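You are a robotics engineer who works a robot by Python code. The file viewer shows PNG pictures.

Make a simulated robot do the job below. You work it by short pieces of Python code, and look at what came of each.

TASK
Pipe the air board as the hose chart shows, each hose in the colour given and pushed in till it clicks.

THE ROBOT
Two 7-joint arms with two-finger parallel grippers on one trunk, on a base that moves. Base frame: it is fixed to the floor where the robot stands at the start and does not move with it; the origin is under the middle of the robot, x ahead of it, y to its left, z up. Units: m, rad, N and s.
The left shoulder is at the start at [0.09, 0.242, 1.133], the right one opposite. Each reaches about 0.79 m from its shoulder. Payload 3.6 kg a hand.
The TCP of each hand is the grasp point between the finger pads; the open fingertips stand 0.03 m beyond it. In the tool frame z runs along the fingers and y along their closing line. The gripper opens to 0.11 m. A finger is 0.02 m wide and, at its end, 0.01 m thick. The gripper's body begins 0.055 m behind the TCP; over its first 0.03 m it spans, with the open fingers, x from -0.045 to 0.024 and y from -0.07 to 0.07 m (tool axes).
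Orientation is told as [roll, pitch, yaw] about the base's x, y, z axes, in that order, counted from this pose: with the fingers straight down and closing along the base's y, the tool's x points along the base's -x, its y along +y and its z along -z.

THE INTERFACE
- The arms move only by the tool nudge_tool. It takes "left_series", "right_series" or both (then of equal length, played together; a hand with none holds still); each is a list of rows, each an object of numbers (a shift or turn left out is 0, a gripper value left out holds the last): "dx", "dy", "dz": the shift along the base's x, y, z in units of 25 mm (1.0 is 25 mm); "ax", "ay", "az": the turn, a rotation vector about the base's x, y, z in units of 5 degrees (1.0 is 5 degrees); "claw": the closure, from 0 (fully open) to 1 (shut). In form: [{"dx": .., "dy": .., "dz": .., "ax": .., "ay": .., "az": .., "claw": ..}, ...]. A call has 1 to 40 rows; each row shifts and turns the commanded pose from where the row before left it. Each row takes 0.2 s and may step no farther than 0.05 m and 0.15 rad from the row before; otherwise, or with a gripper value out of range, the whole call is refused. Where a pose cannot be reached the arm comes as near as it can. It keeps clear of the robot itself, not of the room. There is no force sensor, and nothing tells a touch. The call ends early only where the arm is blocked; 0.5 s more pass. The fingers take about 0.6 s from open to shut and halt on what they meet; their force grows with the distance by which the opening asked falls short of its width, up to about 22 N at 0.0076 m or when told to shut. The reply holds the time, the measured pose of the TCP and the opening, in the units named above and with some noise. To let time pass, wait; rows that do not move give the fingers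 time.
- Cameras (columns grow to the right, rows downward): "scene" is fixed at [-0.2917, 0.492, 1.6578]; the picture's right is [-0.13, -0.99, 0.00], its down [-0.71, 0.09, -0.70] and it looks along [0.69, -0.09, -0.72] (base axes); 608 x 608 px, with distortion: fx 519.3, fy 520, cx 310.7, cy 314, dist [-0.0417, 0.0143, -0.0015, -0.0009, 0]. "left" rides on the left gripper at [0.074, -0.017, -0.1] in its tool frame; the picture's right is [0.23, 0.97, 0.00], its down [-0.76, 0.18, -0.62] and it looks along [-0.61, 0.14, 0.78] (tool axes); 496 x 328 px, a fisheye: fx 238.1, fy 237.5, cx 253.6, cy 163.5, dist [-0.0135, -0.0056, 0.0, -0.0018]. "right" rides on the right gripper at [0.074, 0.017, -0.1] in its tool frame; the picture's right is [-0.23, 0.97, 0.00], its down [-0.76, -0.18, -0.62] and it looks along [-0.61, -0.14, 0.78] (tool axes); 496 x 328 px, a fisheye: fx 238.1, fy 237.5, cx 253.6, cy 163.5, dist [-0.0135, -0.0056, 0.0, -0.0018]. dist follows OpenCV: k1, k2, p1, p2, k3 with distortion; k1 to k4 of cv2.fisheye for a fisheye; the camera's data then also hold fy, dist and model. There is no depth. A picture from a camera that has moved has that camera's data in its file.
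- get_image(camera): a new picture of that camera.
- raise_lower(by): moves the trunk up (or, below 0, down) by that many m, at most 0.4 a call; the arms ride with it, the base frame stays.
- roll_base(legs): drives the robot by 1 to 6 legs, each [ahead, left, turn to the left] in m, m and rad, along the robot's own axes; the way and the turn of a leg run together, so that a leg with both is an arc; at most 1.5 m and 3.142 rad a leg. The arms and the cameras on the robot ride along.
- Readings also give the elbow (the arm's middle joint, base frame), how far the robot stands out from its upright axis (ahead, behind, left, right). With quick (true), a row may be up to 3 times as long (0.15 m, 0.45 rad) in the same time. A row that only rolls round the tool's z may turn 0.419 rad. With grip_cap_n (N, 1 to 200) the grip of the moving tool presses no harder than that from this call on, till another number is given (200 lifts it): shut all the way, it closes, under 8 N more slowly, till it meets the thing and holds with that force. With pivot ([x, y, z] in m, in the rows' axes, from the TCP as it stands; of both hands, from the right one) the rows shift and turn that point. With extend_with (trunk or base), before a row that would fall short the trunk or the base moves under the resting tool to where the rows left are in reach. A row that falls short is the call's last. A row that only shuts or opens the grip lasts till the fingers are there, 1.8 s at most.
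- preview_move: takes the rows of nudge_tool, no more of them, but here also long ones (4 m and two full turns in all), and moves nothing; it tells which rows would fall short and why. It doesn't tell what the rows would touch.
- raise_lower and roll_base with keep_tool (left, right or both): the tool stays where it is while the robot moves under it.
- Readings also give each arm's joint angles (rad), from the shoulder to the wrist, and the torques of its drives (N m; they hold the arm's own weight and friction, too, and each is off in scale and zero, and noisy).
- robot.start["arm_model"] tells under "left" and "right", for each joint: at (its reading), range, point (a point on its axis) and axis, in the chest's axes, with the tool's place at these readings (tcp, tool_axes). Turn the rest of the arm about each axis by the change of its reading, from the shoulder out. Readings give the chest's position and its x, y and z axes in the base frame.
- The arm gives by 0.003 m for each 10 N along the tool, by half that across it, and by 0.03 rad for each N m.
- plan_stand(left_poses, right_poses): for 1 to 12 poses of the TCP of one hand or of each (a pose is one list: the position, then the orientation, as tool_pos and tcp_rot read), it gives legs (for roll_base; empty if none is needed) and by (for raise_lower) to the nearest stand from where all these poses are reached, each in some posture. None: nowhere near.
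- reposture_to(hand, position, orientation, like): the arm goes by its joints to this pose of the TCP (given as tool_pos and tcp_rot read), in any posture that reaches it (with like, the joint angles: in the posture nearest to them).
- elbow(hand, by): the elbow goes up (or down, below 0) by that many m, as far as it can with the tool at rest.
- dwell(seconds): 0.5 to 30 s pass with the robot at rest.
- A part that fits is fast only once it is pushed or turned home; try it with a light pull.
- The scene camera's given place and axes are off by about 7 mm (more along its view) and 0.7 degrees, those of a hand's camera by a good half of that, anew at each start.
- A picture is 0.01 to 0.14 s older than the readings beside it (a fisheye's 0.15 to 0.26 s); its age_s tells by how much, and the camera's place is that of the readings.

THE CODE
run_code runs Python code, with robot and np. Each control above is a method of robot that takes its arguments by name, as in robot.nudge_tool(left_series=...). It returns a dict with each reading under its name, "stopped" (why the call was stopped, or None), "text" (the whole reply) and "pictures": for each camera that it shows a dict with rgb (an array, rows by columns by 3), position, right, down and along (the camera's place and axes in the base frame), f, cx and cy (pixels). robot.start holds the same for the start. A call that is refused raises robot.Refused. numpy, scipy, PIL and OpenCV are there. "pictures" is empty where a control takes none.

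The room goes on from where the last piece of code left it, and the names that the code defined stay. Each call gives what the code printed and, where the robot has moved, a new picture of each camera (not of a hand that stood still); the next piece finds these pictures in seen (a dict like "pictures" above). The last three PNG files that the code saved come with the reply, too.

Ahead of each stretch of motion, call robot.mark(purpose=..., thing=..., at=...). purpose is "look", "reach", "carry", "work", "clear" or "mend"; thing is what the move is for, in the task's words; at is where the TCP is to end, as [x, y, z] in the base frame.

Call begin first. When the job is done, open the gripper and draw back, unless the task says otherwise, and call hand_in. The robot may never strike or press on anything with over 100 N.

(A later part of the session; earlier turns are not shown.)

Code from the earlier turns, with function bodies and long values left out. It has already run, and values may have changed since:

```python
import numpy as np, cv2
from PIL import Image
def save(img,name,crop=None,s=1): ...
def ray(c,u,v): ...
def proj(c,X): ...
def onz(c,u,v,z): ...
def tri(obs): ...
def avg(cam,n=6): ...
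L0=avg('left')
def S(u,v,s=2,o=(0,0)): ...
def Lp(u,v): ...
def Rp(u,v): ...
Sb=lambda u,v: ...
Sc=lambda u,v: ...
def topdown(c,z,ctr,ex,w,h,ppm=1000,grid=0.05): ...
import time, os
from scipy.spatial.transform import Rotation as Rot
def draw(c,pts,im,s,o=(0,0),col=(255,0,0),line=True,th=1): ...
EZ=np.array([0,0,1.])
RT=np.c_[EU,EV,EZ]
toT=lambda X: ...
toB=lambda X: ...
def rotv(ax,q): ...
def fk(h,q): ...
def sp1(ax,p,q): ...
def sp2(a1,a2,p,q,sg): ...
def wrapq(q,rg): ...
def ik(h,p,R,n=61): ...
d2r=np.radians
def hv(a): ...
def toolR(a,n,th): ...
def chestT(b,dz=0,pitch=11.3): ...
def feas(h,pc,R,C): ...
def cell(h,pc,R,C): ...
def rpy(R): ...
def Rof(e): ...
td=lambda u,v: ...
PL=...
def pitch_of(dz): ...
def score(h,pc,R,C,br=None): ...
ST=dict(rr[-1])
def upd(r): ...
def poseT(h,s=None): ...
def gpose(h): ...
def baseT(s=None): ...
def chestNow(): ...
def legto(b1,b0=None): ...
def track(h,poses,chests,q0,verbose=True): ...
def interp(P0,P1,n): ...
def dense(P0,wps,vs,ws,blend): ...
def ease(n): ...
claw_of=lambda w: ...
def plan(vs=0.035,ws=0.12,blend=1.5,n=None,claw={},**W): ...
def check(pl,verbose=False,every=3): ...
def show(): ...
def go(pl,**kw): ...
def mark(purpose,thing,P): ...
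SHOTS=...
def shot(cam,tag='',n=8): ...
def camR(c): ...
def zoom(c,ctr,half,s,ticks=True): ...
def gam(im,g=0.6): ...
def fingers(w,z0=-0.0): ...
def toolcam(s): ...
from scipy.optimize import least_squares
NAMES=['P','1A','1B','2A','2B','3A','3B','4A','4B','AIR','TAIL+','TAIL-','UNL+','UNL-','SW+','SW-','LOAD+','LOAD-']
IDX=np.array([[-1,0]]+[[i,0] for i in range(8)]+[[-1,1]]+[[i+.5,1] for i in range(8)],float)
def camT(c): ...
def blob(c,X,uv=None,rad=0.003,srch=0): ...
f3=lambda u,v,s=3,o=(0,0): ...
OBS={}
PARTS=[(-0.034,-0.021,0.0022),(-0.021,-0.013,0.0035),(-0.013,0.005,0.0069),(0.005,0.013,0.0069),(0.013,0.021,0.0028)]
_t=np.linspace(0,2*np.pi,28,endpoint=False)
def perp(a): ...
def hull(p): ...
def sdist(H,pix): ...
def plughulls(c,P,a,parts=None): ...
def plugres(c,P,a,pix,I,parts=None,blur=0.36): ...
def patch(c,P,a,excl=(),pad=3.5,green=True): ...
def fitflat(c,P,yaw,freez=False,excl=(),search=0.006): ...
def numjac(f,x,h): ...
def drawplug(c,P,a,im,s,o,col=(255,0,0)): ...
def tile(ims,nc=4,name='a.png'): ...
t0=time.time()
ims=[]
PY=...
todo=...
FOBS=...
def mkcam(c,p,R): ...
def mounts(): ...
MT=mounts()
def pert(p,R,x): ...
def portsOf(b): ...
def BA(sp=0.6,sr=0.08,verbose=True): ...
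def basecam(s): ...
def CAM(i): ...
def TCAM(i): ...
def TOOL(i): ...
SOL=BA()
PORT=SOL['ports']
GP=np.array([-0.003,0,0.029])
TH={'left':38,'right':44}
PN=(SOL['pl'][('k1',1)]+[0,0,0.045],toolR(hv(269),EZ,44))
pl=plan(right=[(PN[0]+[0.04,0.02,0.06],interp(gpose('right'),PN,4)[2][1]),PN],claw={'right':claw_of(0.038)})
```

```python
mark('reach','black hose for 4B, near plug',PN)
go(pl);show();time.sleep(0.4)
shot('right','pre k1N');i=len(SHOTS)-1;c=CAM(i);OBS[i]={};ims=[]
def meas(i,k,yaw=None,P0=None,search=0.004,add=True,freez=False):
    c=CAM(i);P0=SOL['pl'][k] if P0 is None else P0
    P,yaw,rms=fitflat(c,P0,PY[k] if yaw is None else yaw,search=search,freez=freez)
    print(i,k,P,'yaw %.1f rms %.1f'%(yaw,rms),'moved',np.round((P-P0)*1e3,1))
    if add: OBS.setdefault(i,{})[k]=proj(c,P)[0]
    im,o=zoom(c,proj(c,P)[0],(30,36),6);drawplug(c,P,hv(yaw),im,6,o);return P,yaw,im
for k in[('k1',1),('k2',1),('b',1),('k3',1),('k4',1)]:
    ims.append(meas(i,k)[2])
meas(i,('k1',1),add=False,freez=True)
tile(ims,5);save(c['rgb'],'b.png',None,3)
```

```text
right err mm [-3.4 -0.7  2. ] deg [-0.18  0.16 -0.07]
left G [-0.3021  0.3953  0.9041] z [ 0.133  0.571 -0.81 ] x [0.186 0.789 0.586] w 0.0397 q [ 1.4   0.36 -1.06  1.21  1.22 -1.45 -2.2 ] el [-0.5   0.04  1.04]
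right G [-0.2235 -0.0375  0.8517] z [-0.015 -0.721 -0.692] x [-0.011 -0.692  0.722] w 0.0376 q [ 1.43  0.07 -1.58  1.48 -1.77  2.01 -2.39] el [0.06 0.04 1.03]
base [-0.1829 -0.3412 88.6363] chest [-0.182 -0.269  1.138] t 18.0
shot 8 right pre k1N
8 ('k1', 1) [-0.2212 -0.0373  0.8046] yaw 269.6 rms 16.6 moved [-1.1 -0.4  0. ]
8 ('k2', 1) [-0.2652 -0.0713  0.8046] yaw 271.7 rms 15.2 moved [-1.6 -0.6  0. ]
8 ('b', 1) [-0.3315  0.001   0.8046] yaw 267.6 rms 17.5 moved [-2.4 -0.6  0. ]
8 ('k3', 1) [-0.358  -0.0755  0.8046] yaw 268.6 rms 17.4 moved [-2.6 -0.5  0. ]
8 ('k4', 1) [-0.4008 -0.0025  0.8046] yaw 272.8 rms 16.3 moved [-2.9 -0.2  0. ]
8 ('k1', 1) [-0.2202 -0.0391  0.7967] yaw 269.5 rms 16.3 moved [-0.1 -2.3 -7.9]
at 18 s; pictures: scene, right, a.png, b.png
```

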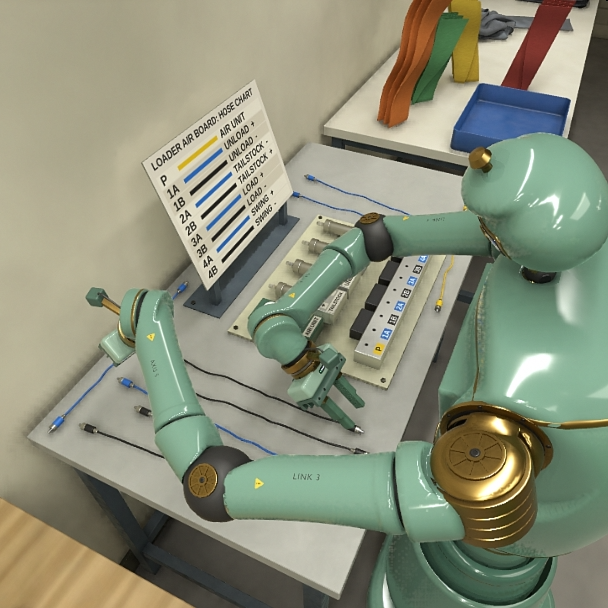

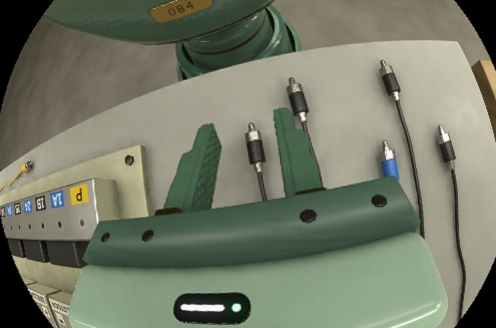

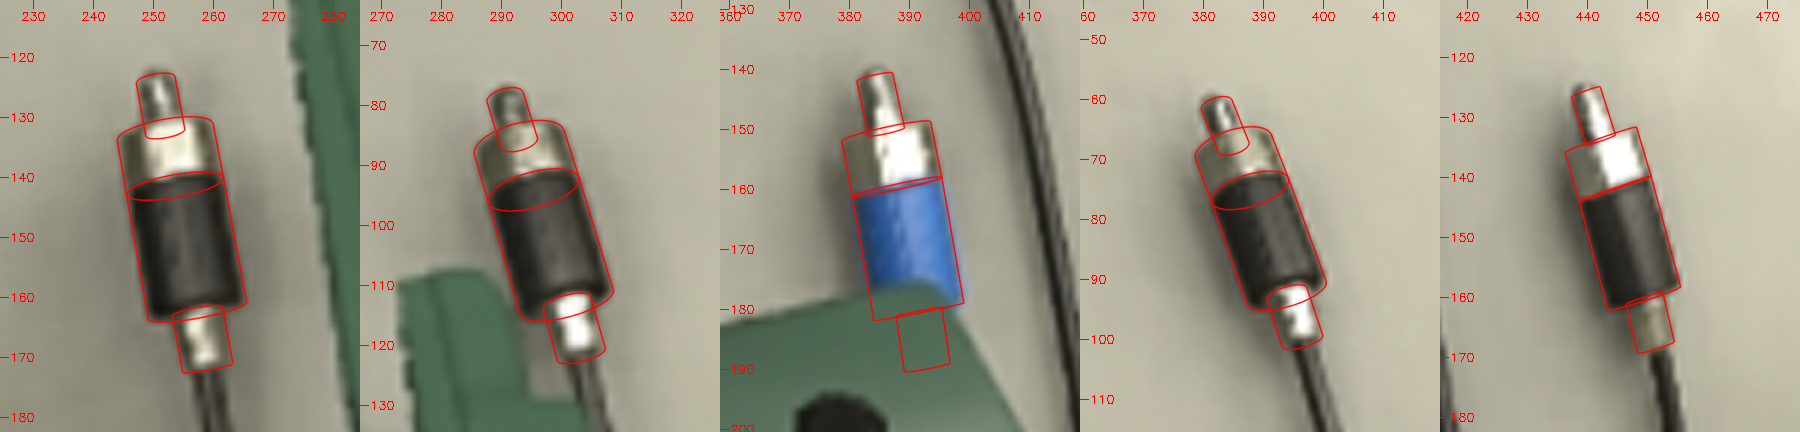

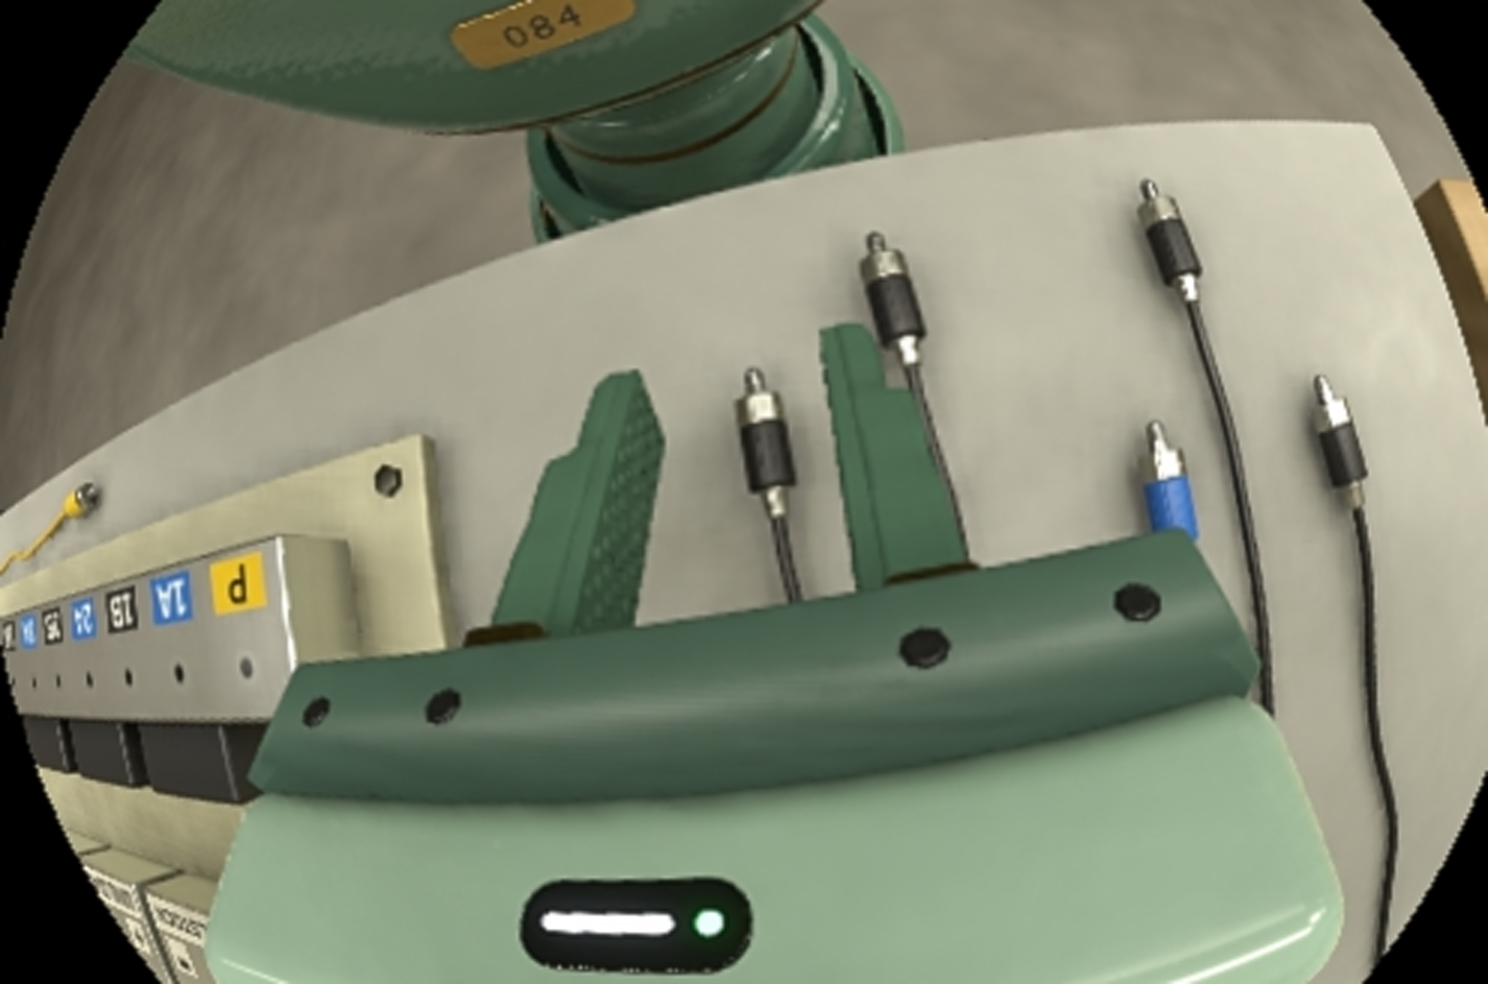

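```python
OBS[8].pop(('b',1))
def addports(i,names,clicks={},show_=True,maxd=4):
    c=CAM(i);ims=[]
    for n in names:
        uv0=proj(c,PORT[n])[0];b_=blob(c,PORT[n],clicks.get(n),rad=0.0032)
        if b_ is None: continue
        ok=abs(b_[2])>4*b_[3] and np.linalg.norm(b_[0]-uv0)<maxd and 1.8<b_[1]<4.2
        print(i,n,np.round(b_[0],2),'off',np.round(b_[0]-uv0,2),'r %.2f amp %.0f rms %.1f'%b_[1:],'' if ok else 'DROPPED')
        if ok: OBS.setdefault(i,{})[n]=b_[0]
addports(8,['P','1A','1B','2A','2B','3A'])
c=TCAM(8);row=[]
for ctr in [(210,140),(283,122)]:
    im,o=zoom(c,ctr,(28,28),9);im=gam(im)
    for f in fingers(0.0376+0.001): draw(c,f,im,9,o)
    row.append(im)
tile(row,2)
SOL=BA();PORT=SOL['ports']
# plug size
def sizefit(items):
    data=[]
    for i,k in items:
        c=CAM(i);P,yaw,_=fitflat(c,SOL['pl'][k],PY[k],search=0);data.append((c,P,yaw,*patch(c,P,hv(yaw))))
    def parts(x):
        x=np.array(x)*1e-3;return [(-0.034,-0.021+x[0],0.0022+x[1]),(-0.021+x[0],-0.013-x[2],0.0035+x[3]),(-0.013-x[2],0.005+x[4],0.0069+x[5]),(0.005+x[4],0.013+x[2],0.0069+x[6]),(0.013+x[2],0.021+x[7],0.0028+x[8])]
    def f(x): return np.concatenate([plugres(c,P+hv(yaw)*x[9+j]*1e-3,hv(yaw),pix,I,parts(x[:9])) for j,(c,P,yaw,pix,I) in enumerate(data)])
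    s=least_squares(f,np.zeros(9+len(data)),jac=lambda x:numjac(f,x,[.08]*len(x)),loss='soft_l1',f_scale=12,max_nfev=12);print(np.round(np.array(parts(s.x[:9]))*1e3,2),s.x[9:])
    return parts(s.x[:9])
pp=sizefit([(8,('k1',1)),(8,('k2',1)),(8,('k3',1)),(8,('k4',1)),(4,('b',0)),(4,('k1',0)),(6,('k2',0))])
```

```text
8 P [ 81.69 222.27] off [ 0.2  -0.63] r 3.08 amp -91 rms 4.7 
8 1A [ 59.31 224.07] off [ 0.14 -0.71] r 2.81 amp -129 rms 5.0 
8 1B [ 42.42 225.39] off [ 0.14 -0.59] r 2.63 amp -136 rms 6.3 
8 2A [ 29.35 226.15] off [ 0.11 -0.58] r 2.48 amp -126 rms 5.6 
8 2B [ 19.   226.61] off [ 0.02 -0.61] r 2.19 amp -98 rms 4.5 
8 3A [ 11.01 227.22] off [ 0.24 -0.3 ] r 2.00 amp -88 rms 4.3 
cost 47.6 n 263 board [-4.1353  4.1561  3.3952 -0.2141] zp 0.8055 sd z [0.81 0.44]
scene [-3.18  1.62 10.48 -0.   -0.04  0.28]
left [ 1.33 -1.16 -3.06  0.09  0.05 -0.13]
right [ 5.01  0.54 -3.95 -0.05 -0.02  0.26]
sd left [0.29 0.52 0.81 0.13 0.08 0.08] right [0.27 0.45 0.77 0.09 0.06 0.07] fo [-0.05  0.67 -0.22 -0.44]
7 rms 0.18 [ 0.15  0.37 -0.71 -0.    0.03  0.04]
0 rms 0.07 [ 0.48 -0.49 -0.03  0.03 -0.    0.01]
1 rms 0.03 [-0.04  0.08 -0.1  -0.02  0.01  0.  ]
3 rms 0.05 
4 rms 0.06 [ 0.63 -0.29  0.21  0.01  0.04 -0.01]
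6 rms 0.08 [-0.36  0.41 -0.14 -0.03  0.    0.  ]
2 rms 0.30 
8 rms 0.08 [-0.44  0.28  0.6  -0.02 -0.07 -0.01]
f rms 0.31 
[[-34.   -20.45   2.28]
 [-20.45 -12.75   2.94]
 [-12.75   5.34   6.45]
 [  5.34  12.75   5.91]
 [ 12.75  21.28   2.4 ]] [-0.1114 -0.0982 -0.1616 -0.2603 -0.2357 -0.3246 -0.3494]
at 18 s; pictures: a.png
```

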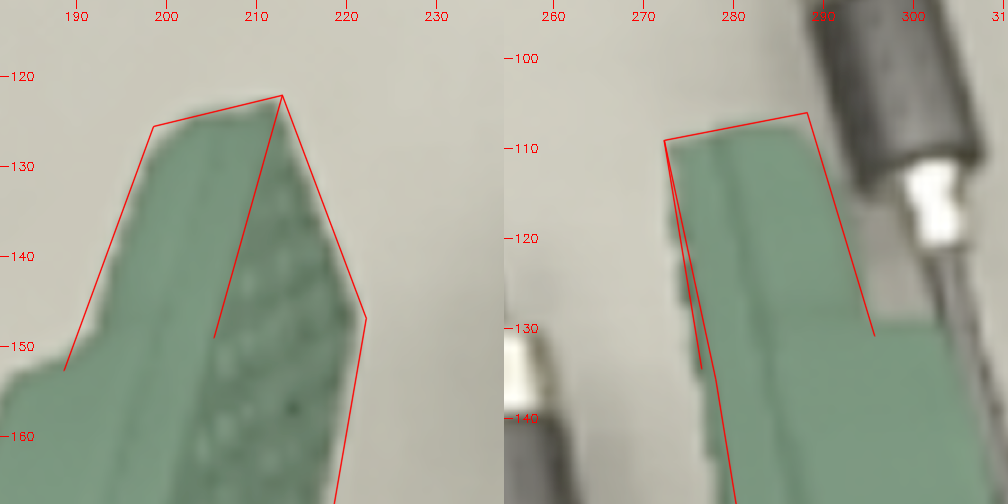

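```python
PARTS=[(-0.034,-0.0205,0.0022),(-0.0205,-0.0128,0.003),(-0.0128,0.0053,0.0065),(0.0053,0.0128,0.006),(0.0128,0.0212,0.0024)]
FOBS+=[('right',.0376,-1,1,(212.3,122.7)),('right',.0376,-1,-1,(221.2,147.3)),('right',.0376,1,1,(272.4,109.1))]
def gest(i):
    p,R=TOOL(i);return p+R@GP,R
def corr(h,i,Pt):
    """target in terms of the readings, given the pose estimated for shot i (hand has not moved since)"""
    pe,Re=gest(i);pr,Rr=gpose(h);return Pt[0]+(pr-pe),Pt[1]@Re.T@Rr
P,yaw,im=meas(8,('k1',1),search=0)
print(gest(8)[0],gpose('right')[0])
tg=corr('right',8,(P+[0,0,-0.0002],toolR(hv(yaw),EZ,44)))
pl=plan(right=[(tg[0]+[0,0,0.015],tg[1]),tg],n=4,blend=0)
mark('reach','black hose for 4B, near plug',tg)
go(pl);show();time.sleep(0.4);print(ST['right_joint torques'])
shot('right','at k1N');i=len(SHOTS)-1
ims=[meas(i,k)[2] for k in[('k1',1),('k3',1),('k4',1)]];addports(i,['P','1A','1B'])
SOL=BA();PORT=SOL['ports'];p,R=TOOL(i);print('plug in tool',R.T@(SOL['pl'][('k1',1)]-p),'corner height',(p+R@[-0.01,0,0.03])[2]-(SOL['zp']-0.0065))
tile(ims,5);save(SHOTS[i]['c']['rgb'],'b.png',(170,70,330,210),7)
```

```text
8 ('k1', 1) [-0.2205 -0.0366  0.8055] yaw 269.3 rms 12.3 moved [0.  0.1 0. ]
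[-0.2228 -0.0374  0.8501] [-0.2235 -0.0375  0.8517]
right err mm [ 3.6  0.8 -0.6] deg [ 0.04 -0.07 -0.06]
left G [-0.3022  0.3951  0.9043] z [ 0.133  0.571 -0.81 ] x [0.186 0.789 0.586] w 0.0397 q [ 1.4   0.36 -1.06  1.21  1.22 -1.45 -2.2 ] el [-0.5   0.04  1.04]
right G [-0.2176 -0.0359  0.8062] z [-0.011 -0.718 -0.696] x [-0.01  -0.696  0.718] w 0.0373 q [ 1.38  0.06 -1.64  1.41 -1.8   1.96 -2.45] el [0.06 0.03 1.01]
base [-0.1829 -0.3412 88.6363] chest [-0.182 -0.269  1.138] t 19.2
[15.46, -2.65, 5.66, 1.49, 0.07, -0.09, 0.03]
shot 9 right at k1N
9 ('k1', 1) [-0.2198 -0.036   0.8055] yaw 269.2 rms 14.7 moved [0.7 0.7 0. ]
9 ('k3', 1) [-0.3563 -0.074   0.8055] yaw 268.0 rms 17.0 moved [0.  0.6 0. ]
9 ('k4', 1) [-0.3988 -0.0013  0.8055] yaw 272.7 rms 15.9 moved [-0.1  0.8  0. ]
9 P [ 48.83 223.41] off [-0.    0.61] r 2.73 amp -100 rms 4.9 
9 1A [ 29.52 224.55] off [0.04 0.45] r 2.50 amp -111 rms 5.9 
9 1B [ 15.71 225.3 ] off [0.03 0.48] r 2.43 amp -101 rms 5.3 
cost 52.0 n 287 board [-4.2102  4.2192  3.3717 -0.2278] zp 0.8055 sd z [0.72 0.42]
scene [-3.6   1.58 10.6  -0.01 -0.02  0.29]
left [ 1.36 -1.26 -3.16  0.08  0.04 -0.12]
right [ 5.23  0.41 -3.88 -0.06 -0.04  0.27]
sd left [0.28 0.5  0.71 0.13 0.08 0.08] right [0.22 0.41 0.69 0.09 0.06 0.06] fo [-0.06  0.77 -0.07 -0.35]
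7 rms 0.18 [ 0.04  0.48 -0.72 -0.    0.04  0.04]
0 rms 0.07 [ 0.53 -0.41  0.08  0.03 -0.    0.01]
1 rms 0.03 [-0.05  0.07 -0.17 -0.01  0.01 -0.  ]
3 rms 0.04 
4 rms 0.06 [ 0.65 -0.3   0.26  0.01  0.04 -0.  ]
6 rms 0.08 [-0.34  0.4  -0.09 -0.03  0.    0.  ]
2 rms 0.31 
8 rms 0.08 [-0.64  0.53  0.52 -0.01 -0.04  0.  ]
9 rms 0.07 [ 0.29 -0.42  0.03  0.   -0.04 -0.02]
f rms 0.34 
plug in tool [-0.0031  0.0029  0.029 ] corner height 0.0008217663017648924
at 19 s; pictures: scene, right, a.png, b.png
```

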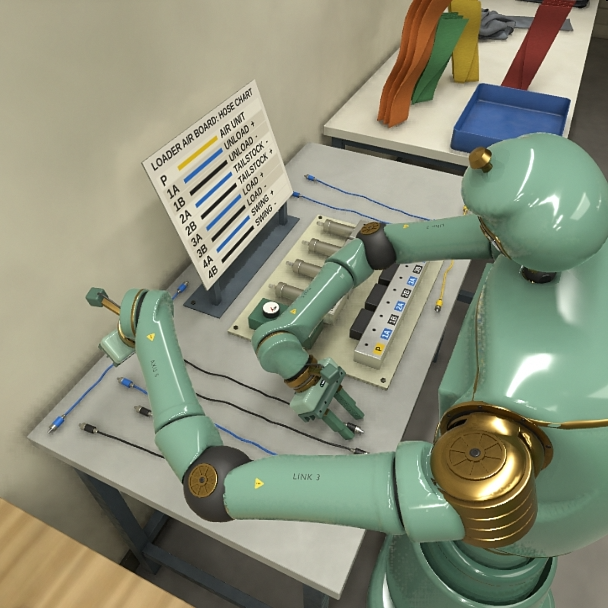

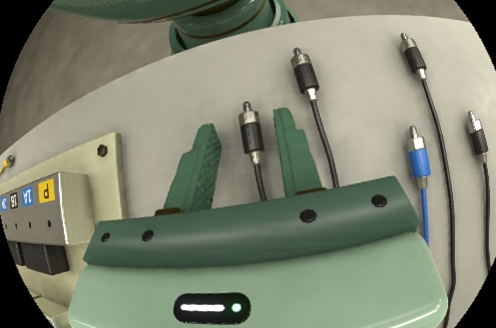

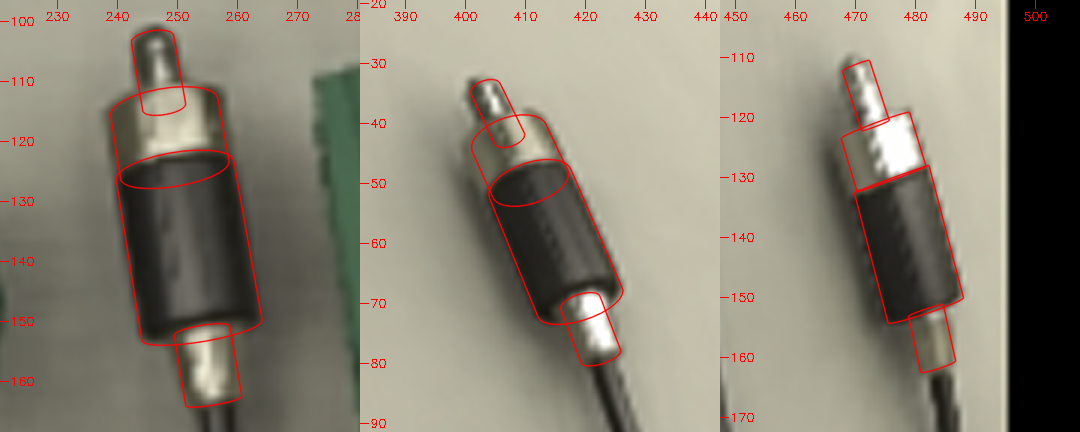

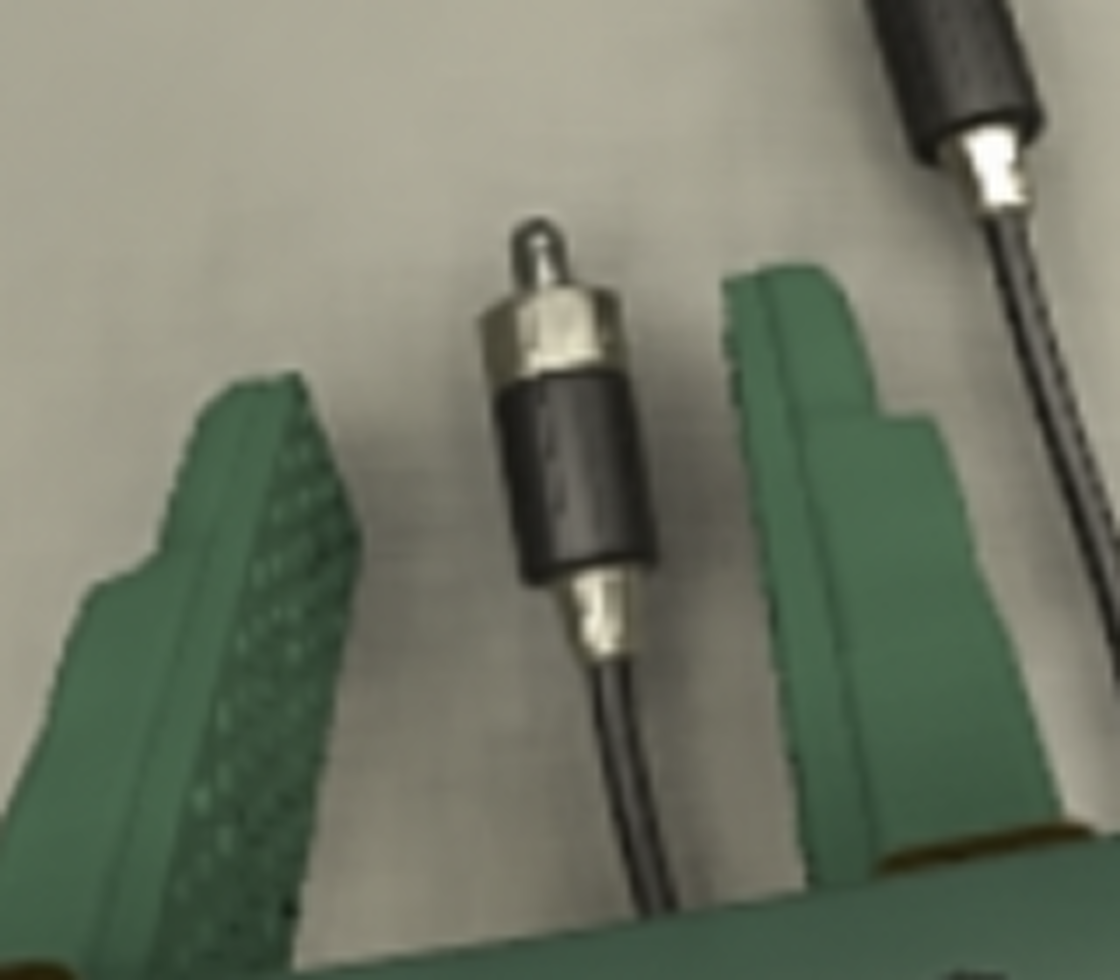

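```python
CMD={'left':gpose('left')}
CMD['right']=(tg[0]+np.array([3.4,0.7,-2.0])*1e-3,tg[1])
def plan(vs=0.035,ws=0.12,blend=1.5,n=None,claw={},**W):
    F={h:dense(CMD[h],w,vs,ws,blend) for h,w in W.items()}
    L=max(f[1] for f in F.values())
    if n is None: n=int(np.ceil(L+(1.6 if L>4 else 0.8 if L>1.5 else 0)))
    n=max(n,1);out={};poses={}
    for h,(f,_) in F.items():
        prev=CMD[h];rows=[];poses[h]=[]
        for i,s in enumerate(ease(n)):
            cur=f(s);poses[h].append(cur)
            dp=RT@((cur[0]-cur[1]@GP)-(prev[0]-prev[1]@GP))/0.025
            dr=RT@Rot.from_matrix(cur[1]@prev[1].T).as_rotvec()/d2r(5)
            row=dict(zip(['dx','dy','dz','ax','ay','az'],[round(float(x),5) for x in np.r_[dp,dr]]))
            if h in claw: row['claw']=claw[h][min(i,len(claw[h])-1)] if isinstance(claw[h],list) else claw[h]
            rows.append(row);prev=cur
        out[h+'_series']=rows
    return out,poses
def go(pl,**kw):
    r=upd(robot.nudge_tool(**pl[0],**kw))
    for h,ps in pl[1].items():
        CMD[h]=ps[-1]
        p,R=gpose(h);print(h,'err mm',np.round((p-ps[-1][0])*1e3,1),'deg',np.round(np.degrees(Rot.from_matrix(R@ps[-1][1].T).as_rotvec()),2),'w',ST[h+'_grip_width'],'tq',ST[h+'_joint torques'])
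    time.sleep(0.35);return r
def sh(h,d): return (CMD[h][0]+np.array(d,float),CMD[h][1])
def addrows(pl,h,rows):
    pl[0][h+'_series']+=rows;return pl
pl=plan(right=[sh('right',[-0.0029,0,-0.0005])],n=2,claw={'right':claw_of(0.022)});addrows(pl,'right',[dict(claw=1.0)])
go(pl)
shot('right','closed k1N');i=len(SHOTS)-1
def fithand(i,P=None,a=None,free=(1,1,0,1,0),th=None,search=0.0):
    """plug in the tool frame. free: along axis, sideways, toward camera, yaw, pitch"""
    c=TCAM(i);th=TH[SHOTS[i]['cam']] if th is None else th
    a=np.array([np.sin(d2r(th)),0,np.cos(d2r(th))]) if a is None else a;P=GP.copy() if P is None else P
    fr=np.array(free,bool)
    for it in range(3):
        y=np.array([0,1.,0]);n=np.cross(y,a);n/=np.linalg.norm(n);y=np.cross(a,n)
        pix,I=patch(c,P,a)
        def f(x):
            z=np.zeros(5);z[fr]=x;aa=a+y*d2r(z[3])+n*d2r(z[4]);return P+(a*z[0]+y*z[1]+n*z[2])*1e-3,aa/np.linalg.norm(aa)
        g=lambda x:plugres(c,*f(x),pix,I,blur=0.6 if it==0 else 0.36)
        s=least_squares(g,np.zeros(fr.sum()),jac=lambda x:numjac(g,x,np.array([.06,.06,.4,.25,.6])[fr]),loss='soft_l1',f_scale=12,max_nfev=15)
        P,a=f(s.x)
    print('shot',i,'in hand P',np.round(P*1e3,2),'theta %.1f side %.1f rms %.1f'%(np.degrees(np.arctan2(a[0],a[2])),np.degrees(np.arcsin(a[1])),np.sqrt(np.mean(s.fun**2))))
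    im,o=zoom(c,proj(c,P)[0],(36,44),7);im=gam(im,0.8);drawplug(c,P,a,im,7,o);return P,a,im
P,a,im=fithand(i);P2,a2,im2=fithand(i,free=(1,1,1,1,1));tile([im,im2,gam(zoom(TCAM(i),proj(TCAM(i),P)[0],(36,44),7)[0],.8)],3)
```

```text
right err mm [ 0.8 -0.5  0.9] deg [-0.19 -0.19  0.29] w 0.0127 tq [14.3, -3.42, 5.07, 2.13, 0.03, -0.46, -0.02]
shot 10 right closed k1N
shot 10 in hand P [-2.13  0.07 29.9 ] theta 44.0 side -0.6 rms 14.9
shot 10 in hand P [-2.02  0.06 29.98] theta 46.4 side -0.2 rms 14.8
at 20 s; pictures: scene, right, a.png
```

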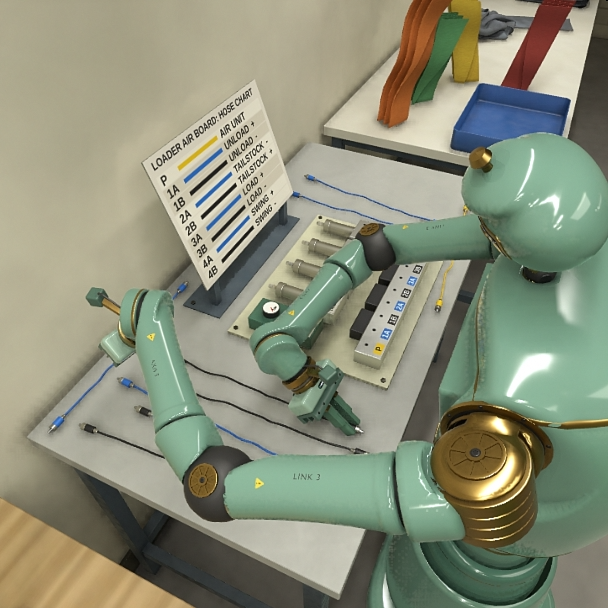

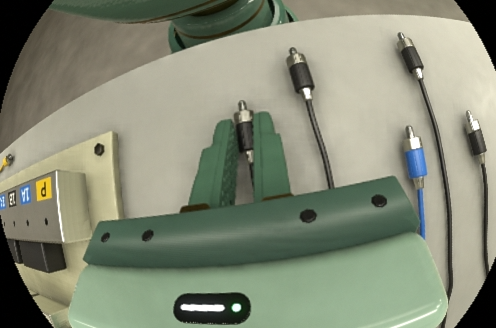

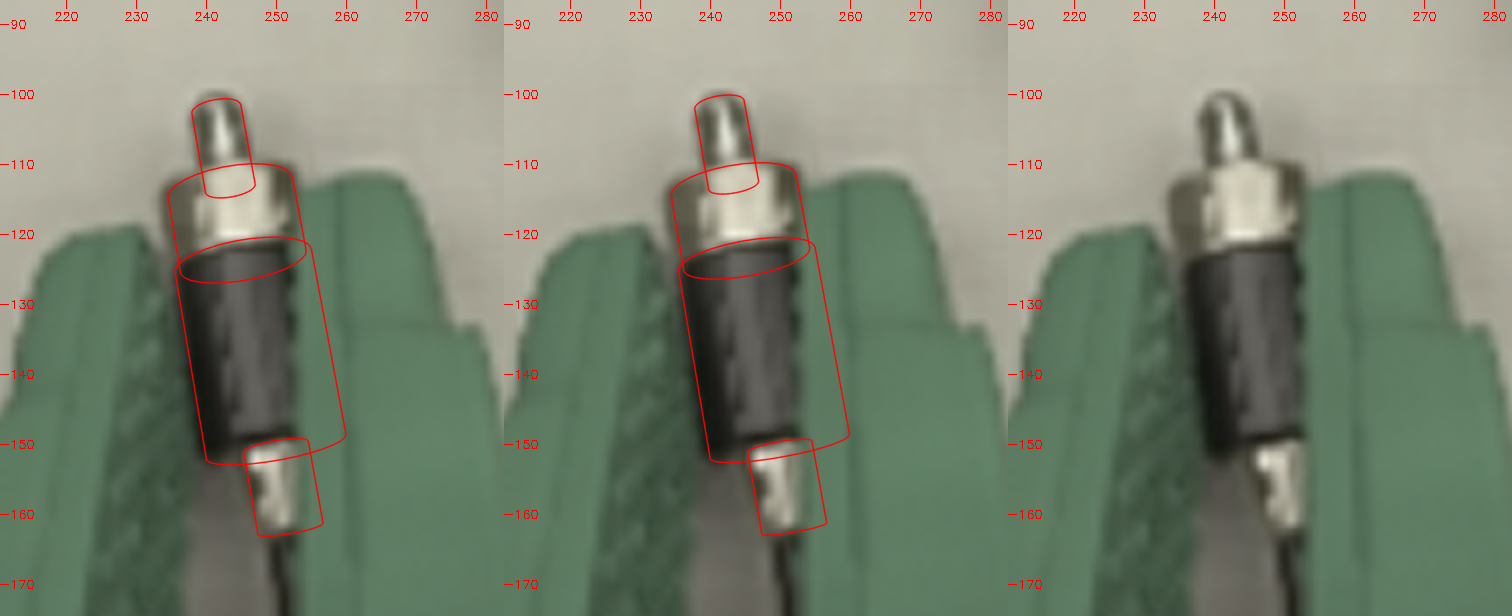

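```python
HELD={'right':(P,a)}
def segd(p1,q1,p2,q2):
    t=np.linspace(0,1,12);A=p1+(q1-p1)*t[:,None];B=p2+(q2-p2)*t[:,None];return np.linalg.norm(A[:,None]-B[None],axis=2).min()
def caps(P,el):
    R=P[1];p=P[0]-R@GP;f=lambda *x:p+R@np.array(x)
    return [(el,f(0,0,-0.19),0.048),(f(0,0,-0.19),f(0,0,-0.11),0.045),(f(-0.01,-0.045,-0.08),f(-0.01,0.045,-0.08),0.036),(f(0,0,-0.05),f(0,0,0.02),0.022),(f(0.08,0,-0.105),f(0.04,0,-0.13),0.035)]
def clear(pl):
    rows,poses=pl;n=max(len(v) for v in poses.values());tr={}
    for h in('left','right'):
        ps=poses.get(h,[CMD[h]]*n);o=track(h,ps,[chestNow()]*n,ST[h+'_joint angles'],False);last=toT(ST[h+'_elbow']);tr[h]=[]
        for P_,x in zip(ps,o):
            if x is not None: last=x[1]
            tr[h].append(caps(P_,last))
    print('hand-hand gap',np.round([min(segd(a[0],a[1],b[0],b[1])-a[2]-b[2] for a in A for b in B) for A,B in zip(tr['left'],tr['right'])],2))
WR=(np.array([-0.175,-0.012,0.842]),toolR(hv(275),EZ,88))
PF=(SOL['pl'][('k1',0)]+[0,0,0.045],toolR(hv(90.5),EZ,38))
pl=plan(right=[sh('right',[0,0.002,0.02]),WR],left=[(PF[0]+[-0.03,0.005,0.035],interp(CMD['left'],PF,2)[0][1]),PF],claw={'left':claw_of(0.036)},n=11);check(pl);clear(pl)
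```

```text
right rows 11 bad [] min margin 0.41 max d 0.494 end q [ 1.53  0.23 -1.62  2.1  -2.42  1.94 -2.01] elbow [0.11 0.05 1.06]
left rows 11 bad [] min margin 0.53 max d 0.527 end q [ 1.16  0.13 -1.07  1.24  0.51 -1.4  -1.7 ] elbow [-0.43  0.02  0.97]
preview: every row is in reach
hand-hand gap [0.11 0.09 0.08 0.07 0.07 0.07 0.08 0.09 0.08 0.08 0.08]
at 20 s; pictures: scene
```

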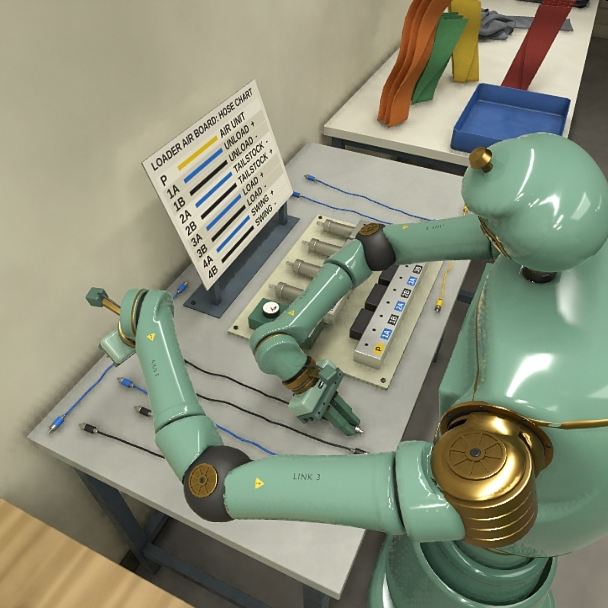

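```python
mark('reach','black hose for 4B, far plug',PF)
go(pl);show()
shot('right','lifted');P,a,im=fithand(len(SHOTS)-1,*HELD['right']);P2,a2,im2=fithand(len(SHOTS)-1,*HELD['right'],free=(1,1,1,1,1));tile([im,im2])
S_=shot('scene');save(S_['rgb'],'b.png',(100,250,420,480),4)
shot('left','pre k1F');save(SHOTS[-1]['c']['rgb'],'c.png',None,3)
```

```text
right err mm [-0.3 -1.5  0.3] deg [ 0.2  -0.33 -0.05] w 0.0127 tq [13.4, -1.23, 6.84, 1.59, 0.11, -0.07, -0.02]
left err mm [-0.2 -0.6  2.4] deg [-0.03  0.14  0.07] w 0.036 tq [16.57, -1.26, 6.2, 3.87, -0.51, -0.02, 0.04]
left G [-0.216   0.3804  0.853 ] z [-0.009  0.788 -0.616] x [-0.004  0.616  0.788] w 0.036 q [ 1.24  0.17 -1.2   1.26  0.59 -1.4  -1.61] el [-0.44  0.03  0.99]
right G [-0.1753 -0.0135  0.8423] z [ 0.009 -0.031 -0.999] x [ 0.086 -0.996  0.032] w 0.0127 q [ 1.62  0.21 -1.7   2.1  -2.31  1.82 -1.92] el [0.1  0.05 1.08]
base [-0.1829 -0.3412 88.6363] chest [-0.181 -0.269  1.137] t 23.7
shot 11 right lifted
shot 11 in hand P [-2.05 -0.4  29.99] theta 44.0 side 0.1 rms 7.8
shot 11 in hand P [-2.45 -0.58 31.04] theta 48.6 side 0.9 rms 7.5
shot 12 scene 
shot 13 left pre k1F
at 24 s; pictures: scene, right, left, a.png, b.png, c.png
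```

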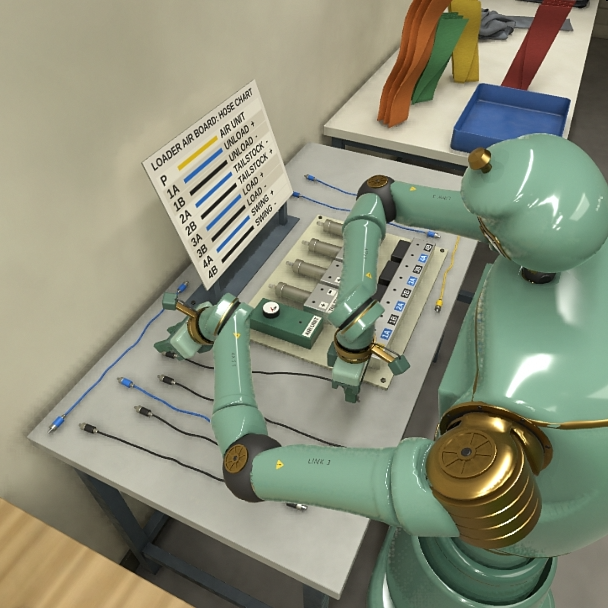

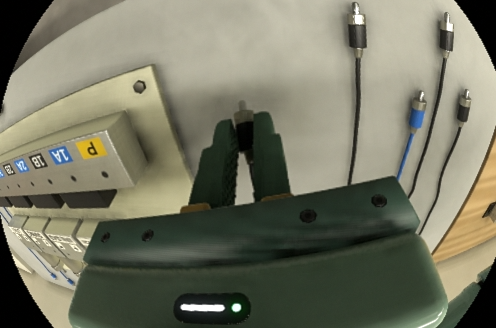

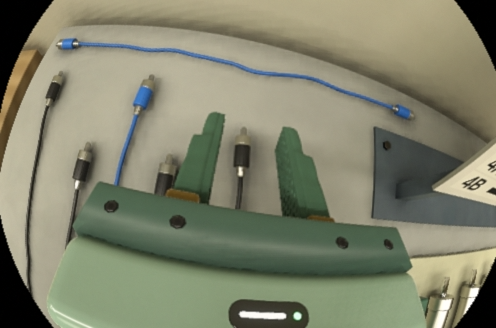

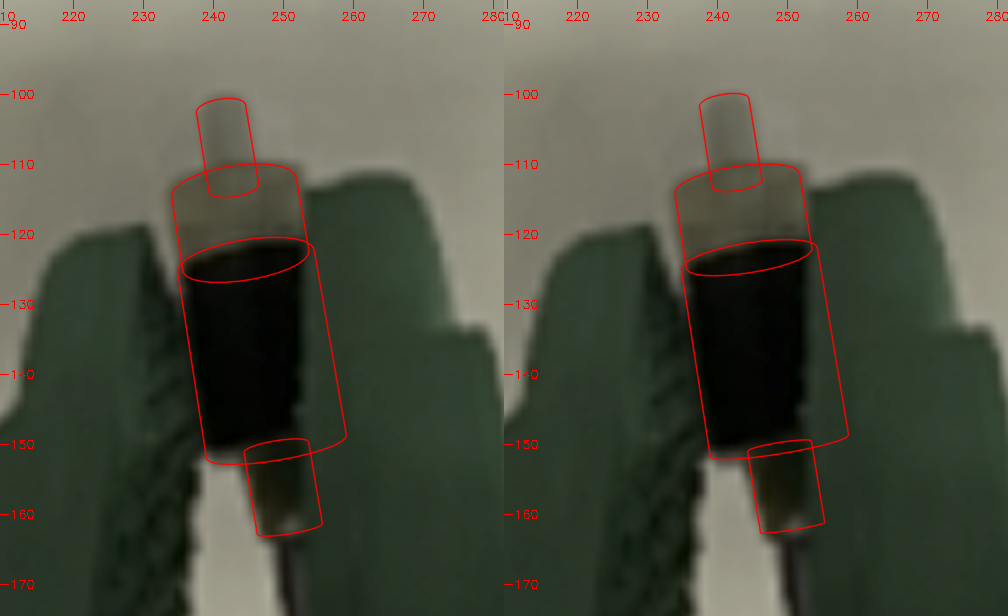

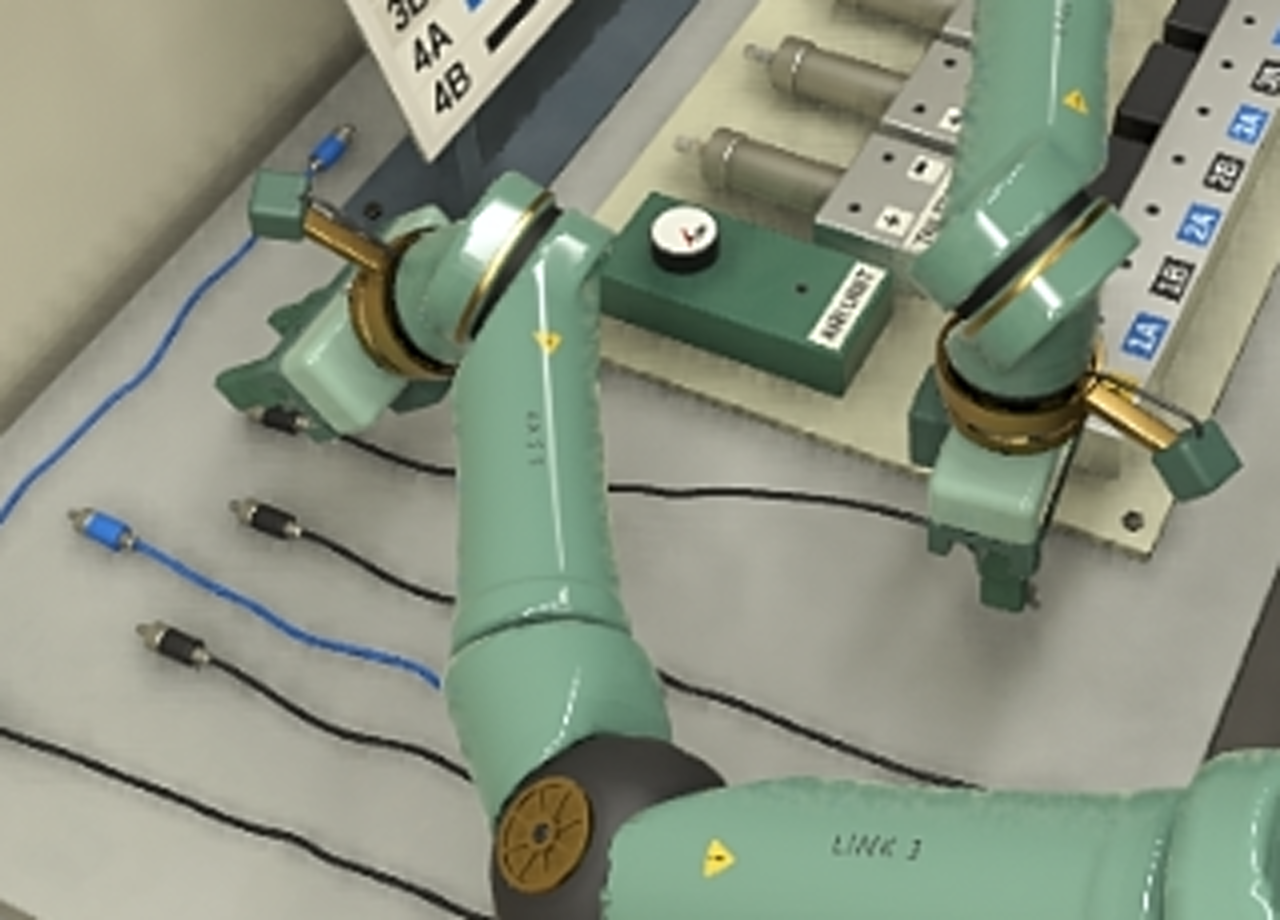

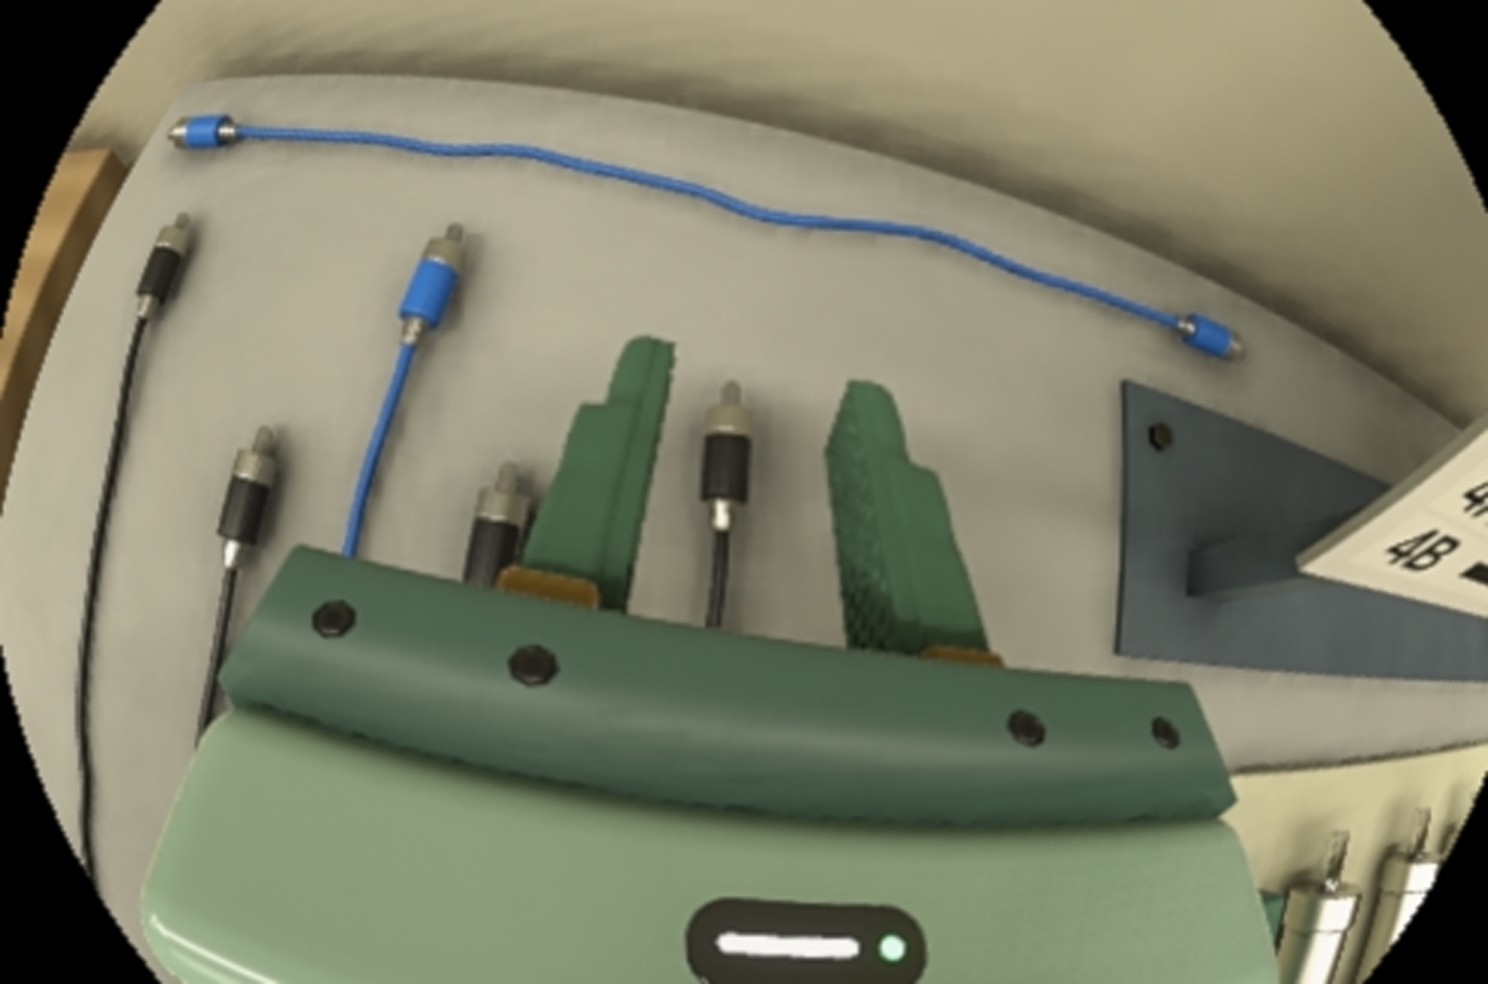

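```python
i=13
ims=[meas(i,k)[2] for k in[('b',0),('k3',0),('k4',0),('bb',0),('bb',1)]]
addports(11,['P','1A','1B','2A','2B']);[meas(11,k) for k in[('k2',1),('k3',1),('k4',1),('b',1)]]
FOBS+=[('left',.036,-1,1,f3(675,344)),('left',.036,1,1,f3(848,380)),('left',.036,1,-1,f3(825,455))]
SOL=BA();PORT=SOL['ports'];print(SOL['det']['f'][-3:])
P,yaw,im=meas(i,('k1',0),add=False);tile(ims+[im],6)
print(gest(i)[0]-CMD['left'][0],gest(11)[0]-CMD['right'][0])
tg=(P+[0,0,-0.0008],toolR(hv(yaw),EZ,38))
pl=plan(left=[(tg[0]+[0,0,0.015],tg[1]),tg],n=4,blend=0);check(pl);clear(pl)
```

```text
13 ('b', 0) [-0.3151  0.4197  0.8055] yaw 88.5 rms 10.9 moved [-0.9  0.8  0. ]
13 ('k3', 0) [-0.3561  0.3431  0.8055] yaw 93.5 rms 12.4 moved [-1.3 -0.1  0. ]
13 ('k4', 0) [-0.4311  0.4147  0.8055] yaw 95.1 rms 10.5 moved [-1.2  0.5  0. ]
13 ('bb', 0) [-0.4495  0.477   0.8055] yaw 179.2 rms 15.9 moved [-1.   0.6  0. ]
13 ('bb', 1) [-0.0301  0.4763  0.8055] yaw -0.2 rms 7.4 moved [0.7 1.3 0. ]
11 P [104.4  174.15] off [-0.58  0.4 ] r 3.39 amp -95 rms 3.2 
11 1A [ 73.1  178.11] off [-0.57  0.41] r 3.22 amp -90 rms 3.4 
11 1B [ 49.67 181.22] off [-0.57  0.46] r 2.97 amp -95 rms 3.0 
11 2A [ 31.95 183.55] off [-0.55  0.43] r 2.49 amp -99 rms 4.0 
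11 2B [ 18.42 185.43] off [-0.43  0.46] r 2.15 amp -90 rms 3.6 
11 ('k2', 1) [-0.2638 -0.0702  0.8055] yaw 270.5 rms 16.7 moved [0.4 0.2 0. ]
11 ('k3', 1) [-0.3555 -0.0743  0.8055] yaw 271.5 rms 18.7 moved [1.  0.1 0. ]
11 ('k4', 1) [-0.3975 -0.0016  0.8055] yaw 273.8 rms 14.8 moved [1.3 0.3 0. ]
11 ('b', 1) [-0.3278  0.0017  0.8055] yaw 267.9 rms 14.2 moved [ 1.9 -0.2  0. ]
cost 61.5 n 333 board [-4.1904  4.34    3.5827 -0.2161] zp 0.8057 sd z [0.64 0.35]
scene [-3.47  1.4  10.55 -0.01 -0.04  0.28]
left [ 1.36 -1.17 -3.07  0.11  0.05 -0.12]
right [ 5.15  0.54 -4.   -0.06 -0.    0.28]
sd left [0.25 0.45 0.65 0.11 0.08 0.07] right [0.21 0.38 0.6  0.09 0.05 0.06] fo [-0.11  0.73 -0.23 -0.34]
7 rms 0.18 [ 0.1   0.55 -0.72 -0.    0.02  0.02]
0 rms 0.08 [ 0.58 -0.27 -0.09  0.01  0.    0.  ]
1 rms 0.03 [-0.06  0.06 -0.1  -0.01  0.01 -0.  ]
3 rms 0.04 
4 rms 0.06 [ 0.62 -0.37  0.15  0.02  0.04 -0.01]
6 rms 0.09 [-0.38  0.33 -0.21 -0.02  0.01 -0.  ]
2 rms 0.31 
8 rms 0.09 [-0.61  0.5   0.39 -0.02 -0.07 -0.01]
9 rms 0.08 [ 0.25 -0.43 -0.07 -0.   -0.06 -0.02]
13 rms 0.10 [ 0.25  0.3   0.66 -0.02 -0.    0.03]
11 rms 0.09 [ 0.24 -0.12 -0.07  0.01  0.1   0.04]
f rms 0.40 
[[-0.154  -0.2502]
 [ 0.5477 -0.1803]
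 [-0.1972 -1.0766]]
13 ('k1', 0) [-0.2161  0.3827  0.8057] yaw 95.6 rms 8.3 moved [-0.3  1.5  0. ]
[-0.0007 -0.001   0.0011] [-0.0013 -0.0009 -0.0002]
left rows 4 bad [] min margin 0.48 max d 0.544 end q [ 1.18  0.08 -1.19  1.09  0.44 -1.33 -1.54] elbow [-0.41  0.02  0.97]
preview: every row is in reach
hand-hand gap [0.08 0.07 0.07 0.06]
at 24 s; pictures: scene
```

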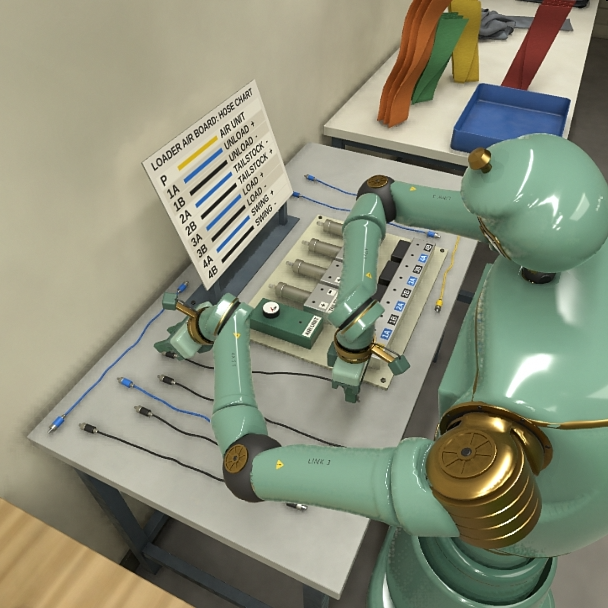

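```python
tg=(P+[0.0005,0.0008,-0.0012],toolR(hv(yaw),EZ,38))
pl=plan(left=[(tg[0]+[0,0,0.015],tg[1]),tg],n=4,blend=0)
mark('reach','black hose for 4B, far plug',tg)
go(pl)
shot('left','at k1F');i=len(SHOTS)-1
ims=[meas(i,k)[2] for k in[('b',0),('k3',0),('k4',0),('bb',1)]]
SOL=BA(verbose=False);PORT=SOL['ports']
P,yaw,im=meas(i,('k1',0),add=False,P0=P,yaw=yaw);tile(ims+[im],6)
p,R=TOOL(i);print('plug in tool',R.T@(P-p),'corner height',(p+R@[-0.01,0,0.03])[2]-(SOL['zp']-0.0065),gest(i)[0]-CMD['left'][0],SOL['nz'][i])
```

```text
left err mm [-0.9  0.5  1.5] deg [-0.02 -0.14  0.1 ] w 0.0356 tq [14.56, -1.74, 4.45, 3.13, -0.06, 0.04, 0.06]
shot 14 left at k1F
14 ('b', 0) [-0.312   0.4169  0.8057] yaw 88.7 rms 12.6 moved [ 2.2 -2.2  0. ]
14 ('k3', 0) [-0.3519  0.3427  0.8057] yaw 90.0 rms 13.6 moved [ 3.  -0.4  0. ]
14 ('k4', 0) [-0.425   0.4121  0.8057] yaw 95.9 rms 12.2 moved [ 4.9 -2.2  0. ]
14 ('bb', 1) [-0.0352  0.4721  0.8057] yaw 1.1 rms 9.5 moved [-4.5 -3.1  0. ]
cost 69.2 n 347 board [-4.231   4.2263  3.3343 -0.2159] zp 0.8053 sd z [0.62 0.35]
14 ('k1', 0) [-0.216   0.3824  0.8057] yaw 95.3 rms 9.6 moved [ 0.1 -0.3  0. ]
plug in tool [-0.0063  0.0009  0.0303] corner height 0.00416544018353926 [-0.0015 -0.0002  0.0046] [ 0.2358 -0.4695 -2.6493  0.044   0.0102  0.0499]
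at 25 s; pictures: scene, left, a.png
```

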